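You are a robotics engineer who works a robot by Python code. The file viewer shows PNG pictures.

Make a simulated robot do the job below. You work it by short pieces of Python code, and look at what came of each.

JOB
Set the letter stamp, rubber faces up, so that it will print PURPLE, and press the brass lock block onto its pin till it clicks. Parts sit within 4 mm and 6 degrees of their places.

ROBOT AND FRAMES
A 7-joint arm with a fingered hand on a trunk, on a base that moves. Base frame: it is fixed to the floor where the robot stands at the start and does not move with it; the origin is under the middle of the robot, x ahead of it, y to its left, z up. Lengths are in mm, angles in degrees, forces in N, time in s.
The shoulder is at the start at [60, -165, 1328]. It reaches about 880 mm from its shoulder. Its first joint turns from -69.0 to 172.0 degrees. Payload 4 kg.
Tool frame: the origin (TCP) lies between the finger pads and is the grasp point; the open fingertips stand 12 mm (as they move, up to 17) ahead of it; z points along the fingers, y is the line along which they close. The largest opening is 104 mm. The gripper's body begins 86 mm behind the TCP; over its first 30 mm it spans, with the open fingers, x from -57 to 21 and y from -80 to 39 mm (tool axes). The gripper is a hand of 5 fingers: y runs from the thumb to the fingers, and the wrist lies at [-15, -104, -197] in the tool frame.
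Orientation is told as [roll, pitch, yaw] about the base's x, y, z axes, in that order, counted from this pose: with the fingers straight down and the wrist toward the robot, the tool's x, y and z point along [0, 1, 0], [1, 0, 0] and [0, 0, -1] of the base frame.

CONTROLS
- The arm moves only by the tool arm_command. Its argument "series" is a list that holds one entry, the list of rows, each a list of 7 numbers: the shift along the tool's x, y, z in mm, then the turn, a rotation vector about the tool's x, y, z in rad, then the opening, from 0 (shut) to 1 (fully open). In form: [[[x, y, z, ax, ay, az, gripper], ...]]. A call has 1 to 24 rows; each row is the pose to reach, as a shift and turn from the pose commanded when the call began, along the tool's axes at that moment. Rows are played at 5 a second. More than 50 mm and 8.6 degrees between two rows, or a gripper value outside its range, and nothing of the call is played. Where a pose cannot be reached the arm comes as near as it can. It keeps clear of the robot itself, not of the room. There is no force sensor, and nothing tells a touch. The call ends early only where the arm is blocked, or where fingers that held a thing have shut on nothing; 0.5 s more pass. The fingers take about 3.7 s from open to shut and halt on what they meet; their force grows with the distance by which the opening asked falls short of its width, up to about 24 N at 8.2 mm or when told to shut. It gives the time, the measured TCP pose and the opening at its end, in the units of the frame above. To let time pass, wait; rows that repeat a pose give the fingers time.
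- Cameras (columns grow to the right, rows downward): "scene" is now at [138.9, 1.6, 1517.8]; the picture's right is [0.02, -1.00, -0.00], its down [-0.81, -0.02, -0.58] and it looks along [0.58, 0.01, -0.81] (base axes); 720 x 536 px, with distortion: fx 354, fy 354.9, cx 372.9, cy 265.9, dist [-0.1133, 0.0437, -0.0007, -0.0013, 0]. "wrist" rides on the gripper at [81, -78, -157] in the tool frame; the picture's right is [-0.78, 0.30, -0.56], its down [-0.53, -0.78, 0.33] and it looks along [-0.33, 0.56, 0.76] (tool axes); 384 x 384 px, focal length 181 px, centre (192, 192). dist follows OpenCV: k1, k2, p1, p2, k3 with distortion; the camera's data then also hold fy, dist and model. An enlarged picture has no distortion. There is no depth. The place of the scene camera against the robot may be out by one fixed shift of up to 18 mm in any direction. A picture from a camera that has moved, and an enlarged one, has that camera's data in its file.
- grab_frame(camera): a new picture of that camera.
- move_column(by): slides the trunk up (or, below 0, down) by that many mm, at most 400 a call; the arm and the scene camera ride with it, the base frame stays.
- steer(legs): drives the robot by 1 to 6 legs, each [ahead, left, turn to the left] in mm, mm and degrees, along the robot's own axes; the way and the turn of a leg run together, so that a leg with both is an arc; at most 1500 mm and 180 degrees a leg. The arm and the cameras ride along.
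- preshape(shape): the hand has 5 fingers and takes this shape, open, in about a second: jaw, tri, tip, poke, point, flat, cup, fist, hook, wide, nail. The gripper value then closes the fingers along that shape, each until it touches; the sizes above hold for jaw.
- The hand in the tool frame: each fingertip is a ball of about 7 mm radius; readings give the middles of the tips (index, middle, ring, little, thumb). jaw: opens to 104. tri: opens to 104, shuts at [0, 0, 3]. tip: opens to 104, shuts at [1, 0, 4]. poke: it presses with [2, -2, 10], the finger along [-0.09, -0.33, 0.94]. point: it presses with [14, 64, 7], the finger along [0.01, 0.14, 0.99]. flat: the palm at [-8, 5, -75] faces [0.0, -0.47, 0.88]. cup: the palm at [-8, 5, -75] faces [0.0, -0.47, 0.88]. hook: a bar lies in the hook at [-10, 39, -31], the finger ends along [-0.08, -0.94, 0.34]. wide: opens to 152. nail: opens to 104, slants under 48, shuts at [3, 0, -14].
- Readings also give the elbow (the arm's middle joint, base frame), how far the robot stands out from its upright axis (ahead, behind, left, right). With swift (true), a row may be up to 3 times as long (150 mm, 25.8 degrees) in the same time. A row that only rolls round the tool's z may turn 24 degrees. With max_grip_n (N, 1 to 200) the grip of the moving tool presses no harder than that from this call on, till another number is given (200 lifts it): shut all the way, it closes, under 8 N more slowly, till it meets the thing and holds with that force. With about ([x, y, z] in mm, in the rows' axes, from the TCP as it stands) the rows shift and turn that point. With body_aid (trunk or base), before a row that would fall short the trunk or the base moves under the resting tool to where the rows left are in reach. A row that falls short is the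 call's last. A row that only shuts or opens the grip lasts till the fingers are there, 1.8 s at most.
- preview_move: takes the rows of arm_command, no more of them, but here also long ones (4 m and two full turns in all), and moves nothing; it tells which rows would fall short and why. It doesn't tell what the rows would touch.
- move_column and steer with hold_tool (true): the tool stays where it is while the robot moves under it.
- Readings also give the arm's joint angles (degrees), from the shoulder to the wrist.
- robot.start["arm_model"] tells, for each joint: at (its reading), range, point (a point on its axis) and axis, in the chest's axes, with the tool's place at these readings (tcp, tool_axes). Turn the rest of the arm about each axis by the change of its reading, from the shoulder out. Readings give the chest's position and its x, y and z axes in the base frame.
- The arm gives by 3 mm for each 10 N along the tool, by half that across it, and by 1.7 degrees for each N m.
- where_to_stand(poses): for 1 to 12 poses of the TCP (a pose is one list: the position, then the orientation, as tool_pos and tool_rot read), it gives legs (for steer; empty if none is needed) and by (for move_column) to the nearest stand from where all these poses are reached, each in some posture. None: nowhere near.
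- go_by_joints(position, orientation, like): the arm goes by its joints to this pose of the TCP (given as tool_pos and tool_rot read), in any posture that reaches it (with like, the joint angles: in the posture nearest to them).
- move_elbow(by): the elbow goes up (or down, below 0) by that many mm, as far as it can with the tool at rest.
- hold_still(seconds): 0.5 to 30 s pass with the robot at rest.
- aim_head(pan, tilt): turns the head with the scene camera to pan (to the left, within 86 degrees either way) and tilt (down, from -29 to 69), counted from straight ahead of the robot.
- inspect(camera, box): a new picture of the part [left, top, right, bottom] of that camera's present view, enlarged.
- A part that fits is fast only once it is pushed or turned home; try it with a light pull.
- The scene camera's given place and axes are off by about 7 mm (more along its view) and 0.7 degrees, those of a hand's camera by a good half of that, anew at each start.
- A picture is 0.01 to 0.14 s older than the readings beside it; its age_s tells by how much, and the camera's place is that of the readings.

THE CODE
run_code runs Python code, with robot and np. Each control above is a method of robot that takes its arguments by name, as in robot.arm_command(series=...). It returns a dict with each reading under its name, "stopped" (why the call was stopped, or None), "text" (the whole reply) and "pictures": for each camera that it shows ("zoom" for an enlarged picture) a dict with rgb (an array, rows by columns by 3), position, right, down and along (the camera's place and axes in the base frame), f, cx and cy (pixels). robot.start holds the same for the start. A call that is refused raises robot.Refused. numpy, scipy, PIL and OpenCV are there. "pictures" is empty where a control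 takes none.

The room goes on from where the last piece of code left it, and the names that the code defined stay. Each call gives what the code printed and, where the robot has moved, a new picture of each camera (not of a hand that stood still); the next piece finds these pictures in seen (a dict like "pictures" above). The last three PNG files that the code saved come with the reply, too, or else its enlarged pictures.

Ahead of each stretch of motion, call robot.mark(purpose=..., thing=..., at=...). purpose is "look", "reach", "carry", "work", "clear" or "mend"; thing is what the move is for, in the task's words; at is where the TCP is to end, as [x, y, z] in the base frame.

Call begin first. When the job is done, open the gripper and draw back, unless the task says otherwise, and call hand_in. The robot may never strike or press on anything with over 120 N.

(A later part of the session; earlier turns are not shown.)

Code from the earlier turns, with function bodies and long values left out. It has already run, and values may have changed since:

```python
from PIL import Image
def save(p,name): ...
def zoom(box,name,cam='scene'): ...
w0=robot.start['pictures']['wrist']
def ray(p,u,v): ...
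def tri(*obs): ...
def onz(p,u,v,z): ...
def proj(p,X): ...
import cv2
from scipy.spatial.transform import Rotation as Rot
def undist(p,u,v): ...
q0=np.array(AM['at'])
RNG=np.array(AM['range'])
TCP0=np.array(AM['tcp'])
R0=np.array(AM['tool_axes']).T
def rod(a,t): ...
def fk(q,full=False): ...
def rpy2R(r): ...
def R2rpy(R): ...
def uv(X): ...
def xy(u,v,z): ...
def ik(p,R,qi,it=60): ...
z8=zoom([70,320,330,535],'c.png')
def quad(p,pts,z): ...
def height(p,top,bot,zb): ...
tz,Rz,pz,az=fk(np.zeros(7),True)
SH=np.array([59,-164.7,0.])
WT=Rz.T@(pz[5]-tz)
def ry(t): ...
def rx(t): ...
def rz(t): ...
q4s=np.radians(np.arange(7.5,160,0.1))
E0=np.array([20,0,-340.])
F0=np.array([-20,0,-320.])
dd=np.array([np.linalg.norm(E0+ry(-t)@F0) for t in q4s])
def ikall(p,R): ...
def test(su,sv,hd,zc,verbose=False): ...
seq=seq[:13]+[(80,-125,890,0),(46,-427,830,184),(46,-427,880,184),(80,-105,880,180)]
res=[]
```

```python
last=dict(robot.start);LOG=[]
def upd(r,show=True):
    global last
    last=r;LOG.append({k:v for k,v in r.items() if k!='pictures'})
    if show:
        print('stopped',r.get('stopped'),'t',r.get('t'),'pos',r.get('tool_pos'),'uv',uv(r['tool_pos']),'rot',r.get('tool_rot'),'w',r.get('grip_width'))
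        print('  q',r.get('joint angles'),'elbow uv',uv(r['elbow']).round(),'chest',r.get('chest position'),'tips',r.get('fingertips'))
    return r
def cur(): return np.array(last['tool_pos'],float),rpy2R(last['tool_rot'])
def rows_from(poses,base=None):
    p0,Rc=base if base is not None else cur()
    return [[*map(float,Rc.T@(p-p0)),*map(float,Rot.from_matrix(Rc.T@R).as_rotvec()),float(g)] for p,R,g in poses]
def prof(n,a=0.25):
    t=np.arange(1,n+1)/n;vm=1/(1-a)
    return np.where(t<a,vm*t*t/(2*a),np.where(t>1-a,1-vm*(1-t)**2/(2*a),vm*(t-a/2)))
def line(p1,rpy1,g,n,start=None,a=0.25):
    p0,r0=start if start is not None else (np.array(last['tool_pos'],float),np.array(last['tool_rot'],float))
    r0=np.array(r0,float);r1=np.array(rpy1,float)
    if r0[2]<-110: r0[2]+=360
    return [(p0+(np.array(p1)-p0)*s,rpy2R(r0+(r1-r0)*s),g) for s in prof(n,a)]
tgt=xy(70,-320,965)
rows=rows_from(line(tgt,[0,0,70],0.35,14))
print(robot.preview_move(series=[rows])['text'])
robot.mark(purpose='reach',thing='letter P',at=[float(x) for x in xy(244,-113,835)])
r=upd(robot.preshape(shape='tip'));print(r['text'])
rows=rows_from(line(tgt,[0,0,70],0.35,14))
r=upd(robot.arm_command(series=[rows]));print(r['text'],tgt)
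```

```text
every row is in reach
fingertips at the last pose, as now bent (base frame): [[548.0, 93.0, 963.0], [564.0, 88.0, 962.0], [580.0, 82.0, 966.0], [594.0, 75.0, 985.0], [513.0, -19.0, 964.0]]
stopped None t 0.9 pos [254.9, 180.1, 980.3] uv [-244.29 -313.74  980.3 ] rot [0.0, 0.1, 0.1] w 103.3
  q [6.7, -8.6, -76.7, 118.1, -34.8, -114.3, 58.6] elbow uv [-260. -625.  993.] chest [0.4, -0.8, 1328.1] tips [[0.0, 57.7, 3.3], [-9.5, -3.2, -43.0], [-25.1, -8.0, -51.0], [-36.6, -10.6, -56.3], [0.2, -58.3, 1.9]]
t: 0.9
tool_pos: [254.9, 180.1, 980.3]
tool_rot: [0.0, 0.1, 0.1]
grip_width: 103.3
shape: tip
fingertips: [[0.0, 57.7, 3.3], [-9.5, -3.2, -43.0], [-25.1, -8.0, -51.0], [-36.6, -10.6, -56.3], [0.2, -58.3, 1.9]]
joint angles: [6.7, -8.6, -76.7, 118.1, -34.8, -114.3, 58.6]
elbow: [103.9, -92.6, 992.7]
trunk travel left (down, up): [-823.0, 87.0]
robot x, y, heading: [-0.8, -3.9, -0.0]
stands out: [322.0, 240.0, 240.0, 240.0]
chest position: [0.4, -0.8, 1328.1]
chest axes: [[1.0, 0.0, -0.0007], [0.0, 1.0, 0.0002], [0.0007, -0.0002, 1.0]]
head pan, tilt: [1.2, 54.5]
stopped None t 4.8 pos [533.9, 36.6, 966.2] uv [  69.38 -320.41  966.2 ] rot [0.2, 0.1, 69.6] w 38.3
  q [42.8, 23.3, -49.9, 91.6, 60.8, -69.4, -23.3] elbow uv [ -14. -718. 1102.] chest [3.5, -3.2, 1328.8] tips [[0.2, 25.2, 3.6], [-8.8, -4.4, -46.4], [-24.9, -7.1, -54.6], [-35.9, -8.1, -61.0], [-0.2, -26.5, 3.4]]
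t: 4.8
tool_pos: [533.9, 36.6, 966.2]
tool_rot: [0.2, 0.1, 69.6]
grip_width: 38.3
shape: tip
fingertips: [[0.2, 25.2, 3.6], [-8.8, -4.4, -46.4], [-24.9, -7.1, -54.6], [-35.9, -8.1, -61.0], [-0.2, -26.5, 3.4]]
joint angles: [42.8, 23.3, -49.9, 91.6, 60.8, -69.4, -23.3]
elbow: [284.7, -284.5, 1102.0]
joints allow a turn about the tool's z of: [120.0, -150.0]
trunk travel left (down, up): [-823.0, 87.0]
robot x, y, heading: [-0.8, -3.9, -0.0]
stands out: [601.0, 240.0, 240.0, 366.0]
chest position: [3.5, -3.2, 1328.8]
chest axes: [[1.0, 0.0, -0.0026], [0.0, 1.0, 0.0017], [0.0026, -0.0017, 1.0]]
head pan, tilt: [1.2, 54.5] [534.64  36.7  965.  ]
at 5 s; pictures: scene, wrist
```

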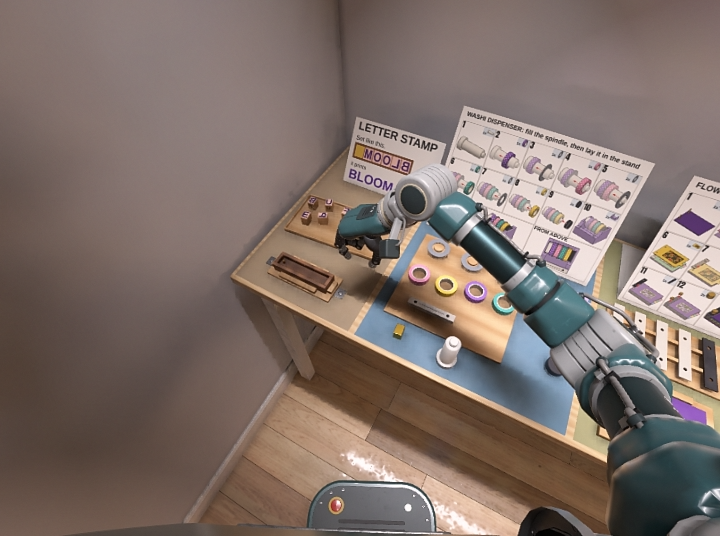

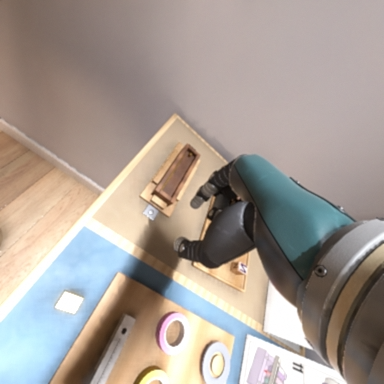

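```python
import time
def mosaic(cam,box,scale=6):
    l,t,r_,b=box
    if cam=='wrist': sw,sh=384/scale,384/scale
    else: sw,sh=720/scale,540/scale
    ov=0.94 if cam=='wrist' else 0.85
    nx=max(1,int(np.ceil((r_-l-sw)/(sw*ov)))+1);ny=max(1,int(np.ceil((b-t-sh)/(sh*ov)))+1)
    tiles=[]
    for y in np.linspace(t,max(t,b-sh),ny):
        for x in np.linspace(l,max(l,r_-sw),nx):
            tiles.append(robot.inspect(camera=cam,box=[int(round(x)),int(round(y)),int(round(x)+sw),int(round(y)+sh)])['pictures']['zoom'])
    f=float(np.median([z['f'] for z in tiles]))
    # keep OpenCV style pixel indices; given cx,cy are taken as edge based
    ex=np.array([[(0-z['cx'])/z['f'],(0-z['cy'])/z['f'],(z['rgb'].shape[1]-z['cx'])/z['f'],(z['rgb'].shape[0]-z['cy'])/z['f']] for z in tiles])
    x0,y0=ex[:,:2].min(0);x1,y1=ex[:,2:].max(0)
    W,H=int((x1-x0)*f),int((y1-y0)*f);cx,cy=-x0*f-0.5,-y0*f-0.5
    acc=np.zeros((H,W,3),np.float32);wt=np.zeros((H,W),np.float32)
    for z in tiles:
        s=f/z['f'];M=np.array([[s,0,cx-s*(z['cx']-0.5)],[0,s,cy-s*(z['cy']-0.5)]])
        h,w=z['rgb'].shape[:2]
        m=(np.minimum(np.minimum(np.arange(h)+1,h-np.arange(h)),20)[:,None]*np.minimum(np.minimum(np.arange(w)+1,w-np.arange(w)),20)[None]).astype(np.float32)
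        mw=cv2.warpAffine(m,M,(W,H));acc+=cv2.warpAffine(z['rgb'].astype(np.float32),M,(W,H),flags=cv2.INTER_CUBIC,borderMode=cv2.BORDER_REPLICATE)*mw[...,None];wt+=mw
    o={k:np.array(tiles[0][k],float) for k in('position','right','down','along')}
    o.update(rgb=np.clip(acc/np.maximum(wt,1e-3)[...,None],0,255).astype(np.uint8),f=f,cx=cx,cy=cy,cam=cam,tool=cur(),tips=np.array(last['fingertips']),q=last['joint angles'])
    return o
VW={}
t0=time.time()
VW['w1']=mosaic('wrist',[125,130,260,290]);save(VW['w1'],'a.png')
VW['s1']=mosaic('scene',[255,180,425,345]);save(VW['s1'],'b.png')
print(time.time()-t0)
for k in VW: print({a:(b if a!='rgb' else b.shape) for a,b in VW[k].items()})
s=seen['scene']
for z in (200,250,300): print([onz(s,*undist(s,*p),z)[:2] for p in [(372,480),(317,490),(308,520),(428,492),(436,520)]])
print([uv(onz(s,*undist(s,*p),0)) for p in [(198,522),(245,450),(293,376)]])
```

```text
9.151432037353516
{'position': array([ 430.9,   -8.8, 1123. ]), 'right': array([0.83, 0.01, 0.56]), 'down': array([ 0.23, -0.91, -0.33]), 'along': array([ 0.51,  0.41, -0.76]), 'rgb': (960, 810, 3), 'f': 1088.4, 'cx': np.float64(401.5), 'cy': np.float64(371.5), 'cam': 'wrist', 'tool': (array([533.9,  36.6, 966.2]), array([[-0.94,  0.35, -0.  ],
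       [ 0.35,  0.94, -0.  ],
       [ 0.  , -0.  , -1.  ]])), 'tips': array([[  0.2,  25.2,   3.6],
       [ -8.8,  -4.4, -46.4],
       [-24.9,  -7.1, -54.6],
       [-35.9,  -8.1, -61. ],
       [ -0.2, -26.5,   3.4]]), 'q': [42.8, 23.3, -49.9, 91.6, 60.8, -69.4, -23.3]}
{'position': array([ 141.8,   -0.7, 1517.6]), 'right': array([ 0.02, -1.  , -0.  ]), 'down': array([-0.82, -0.02, -0.58]), 'along': array([ 0.58,  0.01, -0.82]), 'rgb': (992, 1021, 3), 'f': 2096.15, 'cx': np.float64(709.3244014556599), 'cy': np.float64(516.1100387856733), 'cam': 'scene', 'tool': (array([533.9,  36.6, 966.2]), array([[-0.94,  0.35, -0.  ],
       [ 0.35,  0.94, -0.  ],
       [ 0.  , -0.  , -1.  ]])), 'tips': array([[  0.2,  25.2,   3.6],
       [ -8.8,  -4.4, -46.4],
       [-24.9,  -7.1, -54.6],
       [-35.9,  -8.1, -61. ],
       [ -0.2, -26.5,   3.4]]), 'q': [42.8, 23.3, -49.9, 91.6, 60.8, -69.4, -23.3]}
[array([216.11,   5.66]), array([181.75, 183.58]), array([ 96.82, 203.53]), array([ 183.15, -176.83]), array([ 104.86, -198.06])]
[array([213.29,   5.42]), array([180.23, 176.58]), array([ 98.53, 195.78]), array([ 181.58, -170.15]), array([ 106.26, -190.57])]
[array([210.47,   5.18]), array([178.72, 169.59]), array([100.23, 188.03]), array([ 180.01, -163.47]), array([ 107.66, -183.08])]
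[array([-613.44,   12.27,    0.  ]), array([-335.18,   11.08,    0.  ]), array([ 7.21, 10.4 ,  0.  ])]
at 5 s; pictures: a.png, b.png
```

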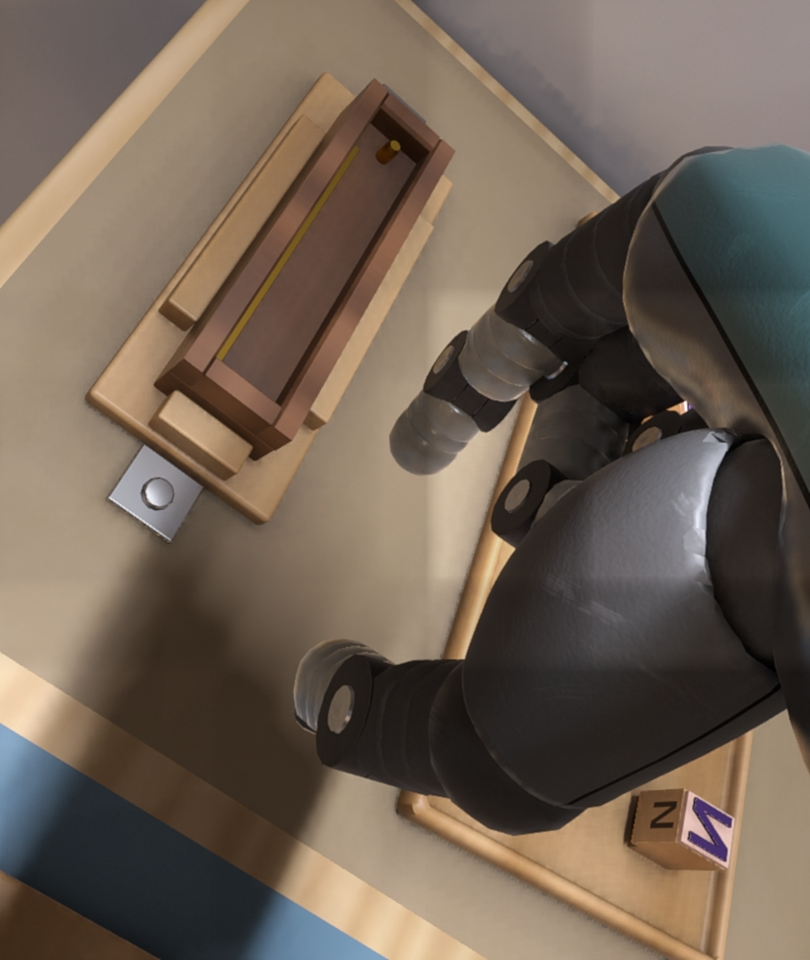

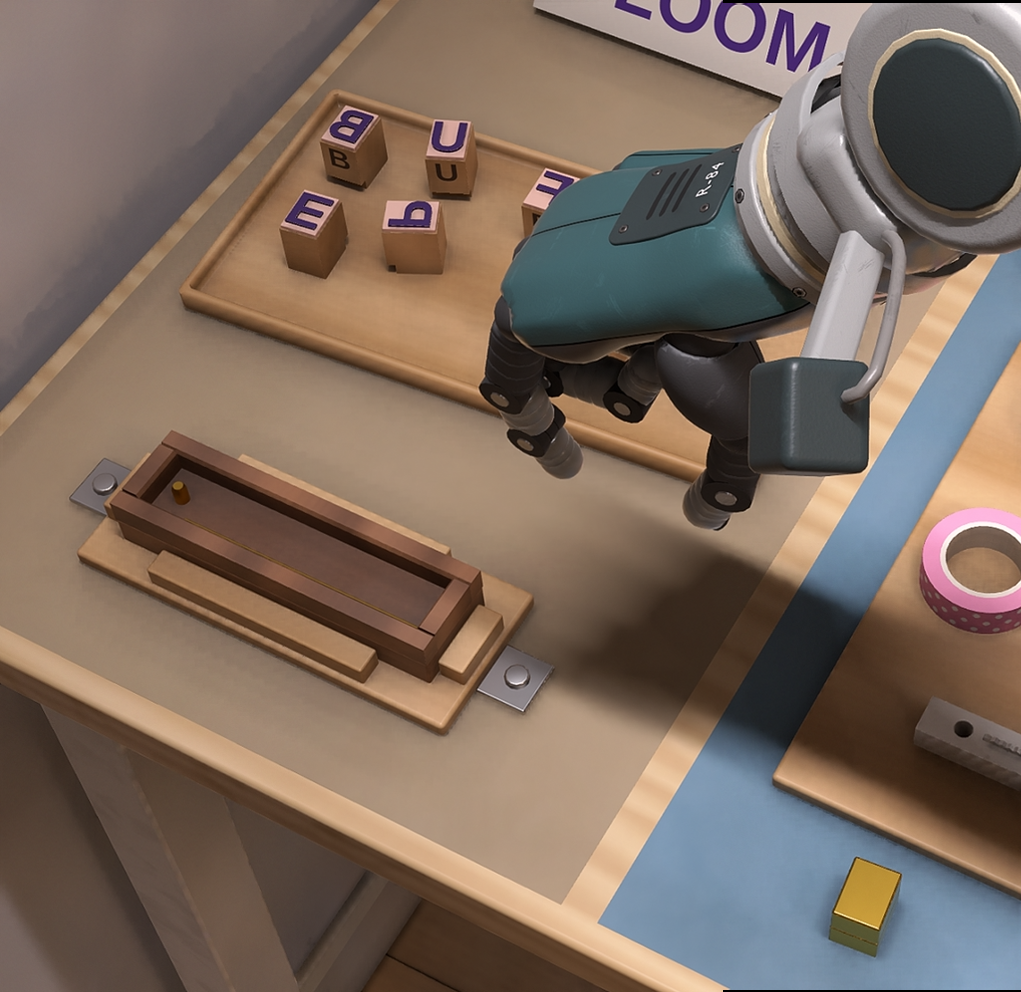

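```python
print(test(-265,-325,47,1365))
T=xy(-265,-325,0)[:2];th=np.radians(21)
Vm=np.array([[np.sin(th)/th,-(1-np.cos(th))/th],[(1-np.cos(th))/th,np.sin(th)/th]])
al=np.linalg.solve(Vm,T);print(T,al)
robot.mark(purpose='reach',thing='letter P',at=[float(x) for x in xy(244,-113,835)])
r=upd(robot.move_column(by=37,hold_tool=True))
r=upd(robot.steer(legs=[[float(al[0]),float(al[1]),21.0]],hold_tool=True));print(r['text'])
```

```text
(24, 13)
[231.35 179.06] [261.57 134.65]
stopped None t 6.0 pos [534.4, 37.5, 966.2] uv [  69.44 -319.38  966.2 ] rot [0.2, 0.0, 69.6] w 38.3
  q [40.4, 22.6, -51.1, 87.9, 59.9, -65.3, -26.5] elbow uv [ -22. -719. 1132.] chest [3.7, -2.3, 1365.2] tips [[0.2, 25.2, 3.6], [-8.8, -4.4, -46.4], [-24.9, -7.1, -54.6], [-35.9, -8.1, -61.0], [-0.2, -26.5, 3.4]]
stopped None t 11.2 pos [532.8, 36.2, 967.0] uv [  68.57 -321.25  967.  ] rot [0.2, -0.1, 69.9] w 38.3
  q [-8.7, 81.9, -33.8, 132.7, 53.5, -29.7, -1.4] elbow uv [ 101. -712. 1304.] chest [188.6, 128.7, 1364.7] tips [[0.2, 25.2, 3.6], [-8.8, -4.4, -46.4], [-24.9, -7.1, -54.6], [-35.9, -8.1, -61.0], [-0.2, -26.5, 3.4]]
t: 11.2
tool_pos: [532.8, 36.2, 967.0]
tool_rot: [0.2, -0.1, 69.9]
grip_width: 38.3
shape: tip
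fingertips: [[0.2, 25.2, 3.6], [-8.8, -4.4, -46.4], [-24.9, -7.1, -54.6], [-35.9, -8.1, -61.0], [-0.2, -26.5, 3.4]]
joint angles: [-8.7, 81.9, -33.8, 132.7, 53.5, -29.7, -1.4]
elbow: [390.7, -329.2, 1304.1]
trunk travel left (down, up): [-859.0, 51.0]
robot x, y, heading: [185.1, 135.8, 16.5]
stands out: [370.0, 240.0, 240.0, 577.0]
chest position: [188.6, 128.7, 1364.7]
chest axes: [[0.9589, 0.2837, -0.0008], [-0.2837, 0.9589, 0.0034], [0.0018, -0.003, 1.0]]
head pan, tilt: [1.2, 54.5]
cut short: leg 1
at 11 s; pictures: scene, wrist
```

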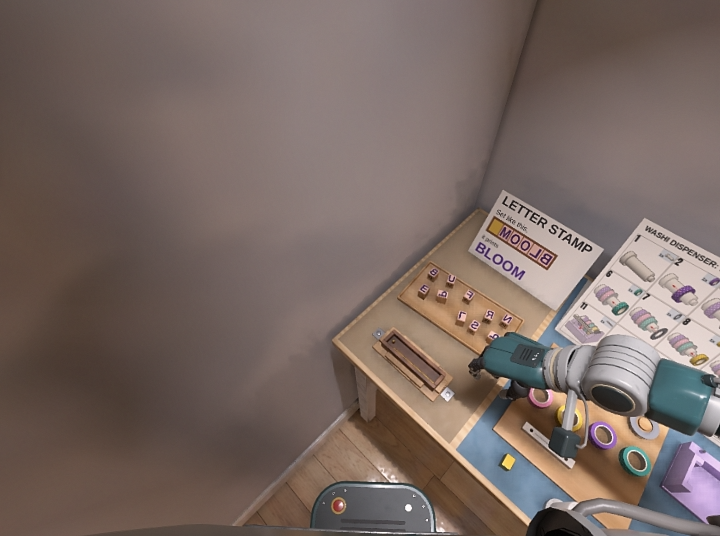

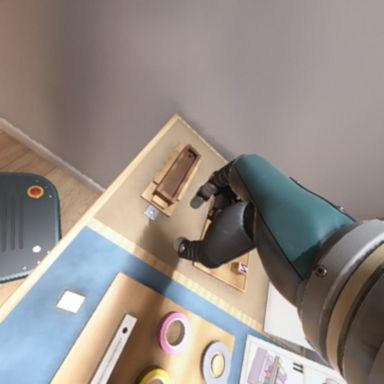

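```python
VW['s2']=mosaic('scene',[365,255,535,478]);save(VW['s2'],'a.png')
VW['w2']=mosaic('wrist',[135,135,210,225])
x,y,h=last['robot x, y, heading'];d=rz(np.radians(-h))[:2,:2]@(T-np.array([x,y]));th=np.radians(21-h)
Vm=np.array([[np.sin(th)/th,-(1-np.cos(th))/th],[(1-np.cos(th))/th,np.sin(th)/th]])
al=np.linalg.solve(Vm,d);print(al)
r=upd(robot.steer(legs=[[float(al[0]),float(al[1]),float(21-h)]]));print(r['text'])
```

```text
[57.71 26.1 ]
stopped None t 12.7 pos [586.7, 108.6, 966.6] uv [  85.28 -232.55  966.6 ] rot [0.2, 0.0, 74.5] w 38.3
  q [-8.6, 81.8, -33.8, 132.7, 53.6, -29.8, -1.5] elbow uv [ 148. -619. 1303.] chest [234.9, 172.5, 1364.1] tips [[0.2, 25.2, 3.6], [-8.8, -4.4, -46.4], [-24.9, -7.1, -54.6], [-35.9, -8.1, -61.0], [-0.2, -26.5, 3.4]]
t: 12.7
tool_pos: [586.7, 108.6, 966.6]
tool_rot: [0.2, 0.0, 74.5]
grip_width: 38.3
shape: tip
fingertips: [[0.2, 25.2, 3.6], [-8.8, -4.4, -46.4], [-24.9, -7.1, -54.6], [-35.9, -8.1, -61.0], [-0.2, -26.5, 3.4]]
joint angles: [-8.6, 81.8, -33.8, 132.7, 53.6, -29.8, -1.5]
elbow: [474.2, -266.2, 1302.8]
trunk travel left (down, up): [-859.0, 51.0]
robot x, y, heading: [230.0, 176.5, 20.9]
stands out: [371.0, 240.0, 240.0, 577.0]
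chest position: [234.9, 172.5, 1364.1]
chest axes: [[0.9332, 0.3594, -0.0014], [-0.3594, 0.9332, 0.0031], [0.0025, -0.0024, 1.0]]
head pan, tilt: [1.2, 54.5]
at 13 s; pictures: scene, wrist, a.png
```

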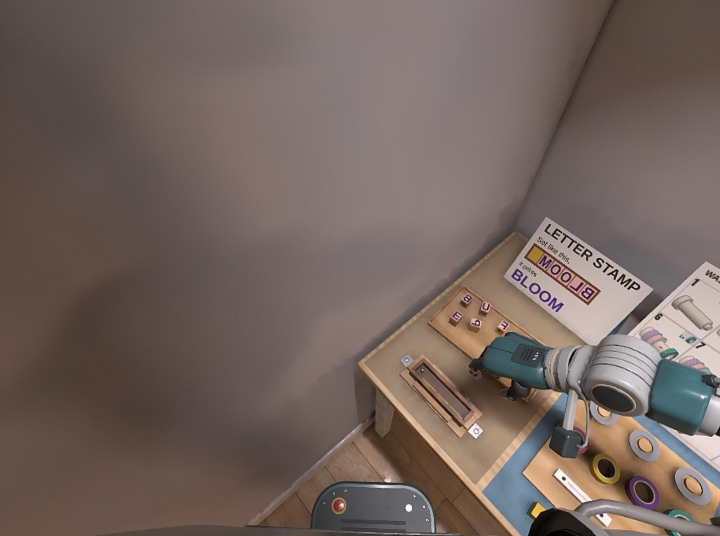

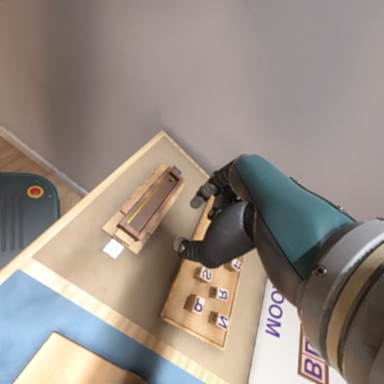

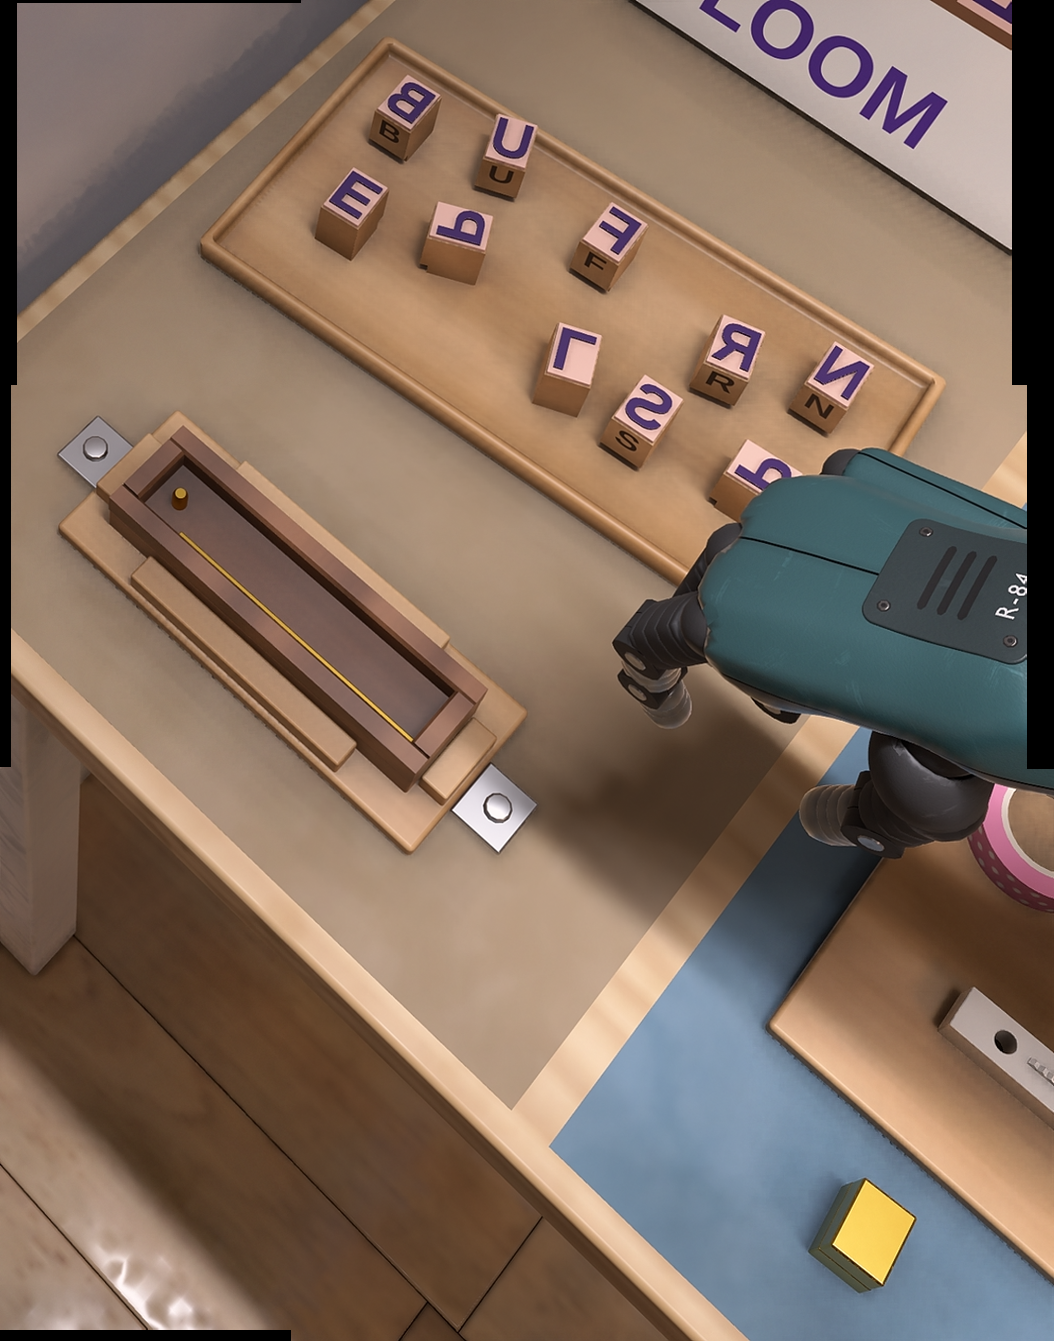

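```python
VW['s3']=mosaic('scene',[392,275,550,445]);save(VW['s3'],'a.png')
VW['w3']=mosaic('wrist',[98,155,250,335]);save(VW['w3'],'b.png')
for k in ('s2','s3','w2','w3'): print(k,{a:(np.round(b,5).tolist() if a!='rgb' else b.shape) for a,b in VW[k].items() if a in('position','right','down','along','f','cx','cy','rgb')})
```

```text
s2 {'position': [319.9, 169.1, 1554.3], 'right': [0.3043, -0.9526, -0.0034], 'down': [-0.7765, -0.246, -0.5801], 'along': [0.5518, 0.1792, -0.8145], 'rgb': (1341, 1054, 3), 'f': 2011.15, 'cx': 61.39274, 'cy': 65.73666}
s3 {'position': [363.3, 223.0, 1554.2], 'right': [0.3795, -0.9252, -0.0032], 'down': [-0.7546, -0.3076, -0.5796], 'along': [0.5353, 0.2224, -0.8149], 'rgb': (1019, 965, 3), 'f': 2002.3, 'cx': -100.12047, 'cy': -48.08138}
w2 {'position': [430.4, -8.8, 1122.5], 'right': [0.8324, 0.0105, 0.5542], 'down': [0.2337, -0.9132, -0.3338], 'along': [0.5025, 0.4073, -0.7625], 'rgb': (540, 450, 3), 'f': 1088.4, 'cx': 341.5, 'cy': 341.5}
w3 {'position': [487.0, 53.9, 1123.1], 'right': [0.8304, 0.077, 0.5519], 'down': [0.3048, -0.8919, -0.3342], 'along': [0.4665, 0.4458, -0.764], 'rgb': (1080, 912, 3), 'f': 1088.4, 'cx': 563.5, 'cy': 221.5}
at 13 s; pictures: a.png, b.png
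```

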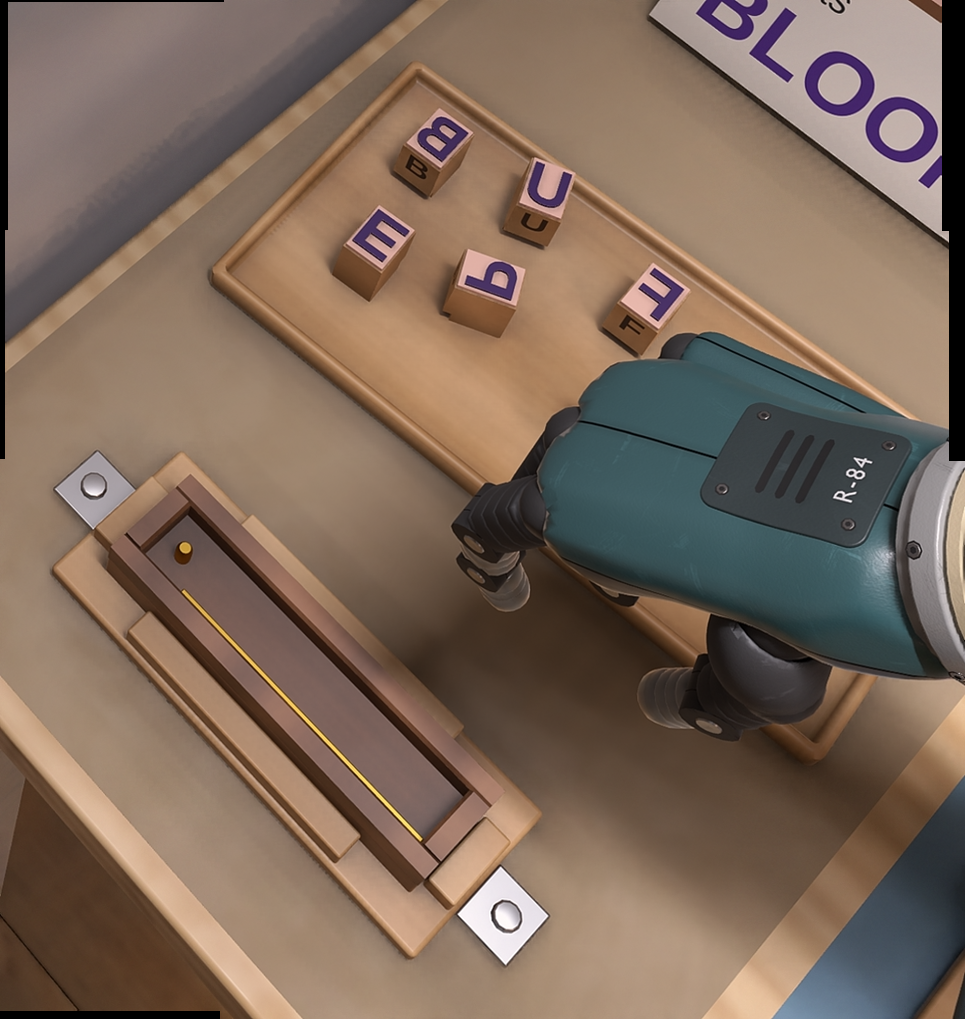

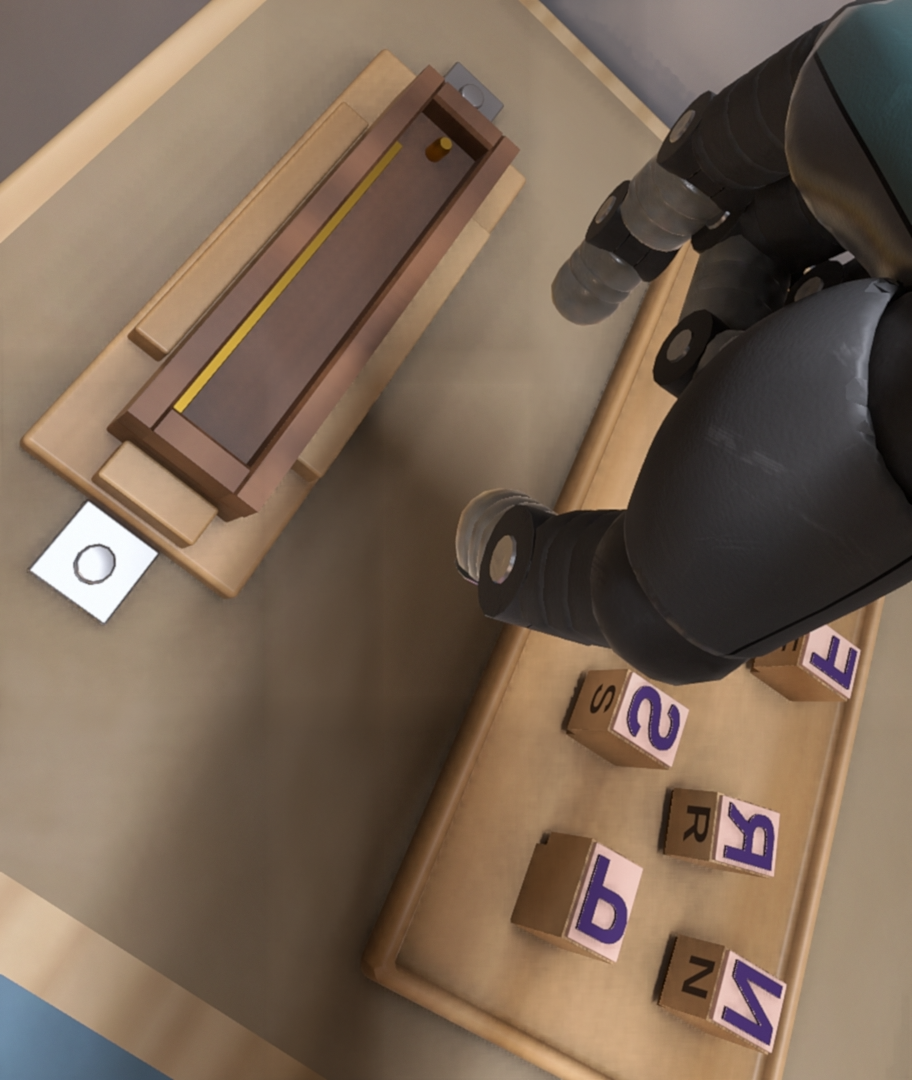

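```python
def crop(v,box,s=4,gam=0.7,segs=None,pts=None,grid=True):
    l,t,r_,b=[int(x) for x in box];im=v['rgb']
    M=np.array([[s,0,-l*s+(s-1)/2],[0,s,-t*s+(s-1)/2]],float)
    c=cv2.warpAffine(im,M,(int((r_-l)*s),int((b-t)*s)),flags=cv2.INTER_CUBIC)
    c=(255*(c/255.)**gam).astype(np.uint8)
    f=lambda p:tuple(int(round(x*16)) for x in (M@[p[0],p[1],1]))
    if grid:
        st=20 if s>=3 else 50
        for x in range((l//st+1)*st,r_,st): X=int((x-l)*s+(s-1)/2);cv2.line(c,(X,0),(X,8),(255,255,0),1);cv2.putText(c,str(x),(X-12,20),0,0.4,(255,255,0),1)
        for y in range((t//st+1)*st,b,st): Y=int((y-t)*s+(s-1)/2);cv2.line(c,(0,Y),(8,Y),(255,255,0),1);cv2.putText(c,str(y),(10,Y+4),0,0.4,(255,255,0),1)
    for sg in segs or []: cv2.line(c,f(sg[0]),f(sg[1]),sg[2] if len(sg)>2 else (0,255,0),1,cv2.LINE_AA,4)
    for p in (pts if pts is not None else []): cv2.circle(c,f(p),32,(255,0,0),-1,cv2.LINE_AA,4)
    return c
def sheet(ims,name,nc=2):
    h=max(i.shape[0] for i in ims);w=max(i.shape[1] for i in ims);nr=-(-len(ims)//nc)
    S=np.zeros((h*nr,w*nc,3),np.uint8)
    for k,i in enumerate(ims): S[k//nc*h:k//nc*h+i.shape[0],k%nc*w:k%nc*w+i.shape[1]]=i
    Image.fromarray(S).save(name)
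sheet([crop(VW['w3'],[370,50,530,210]),crop(VW['w3'],[105,370,265,530]),crop(VW['w1'],[310,60,470,220]),crop(VW['w1'],[145,315,305,475])],'a.png')
sheet([crop(VW['s3'],[90,460,250,620]),crop(VW['s3'],[360,740,520,900]),crop(VW['s1'],[90,410,250,570]),crop(VW['s1'],[350,540,510,700])],'b.png')
sheet([crop(VW['w3'],[500,815,660,975]),crop(VW['w3'],[640,910,800,1070]),crop(VW['s3'],[400,210,560,370]),crop(VW['s2'],[780,1150,940,1310])],'c.png')
```

```text
at 13 s; pictures: a.png, b.png, c.png
```

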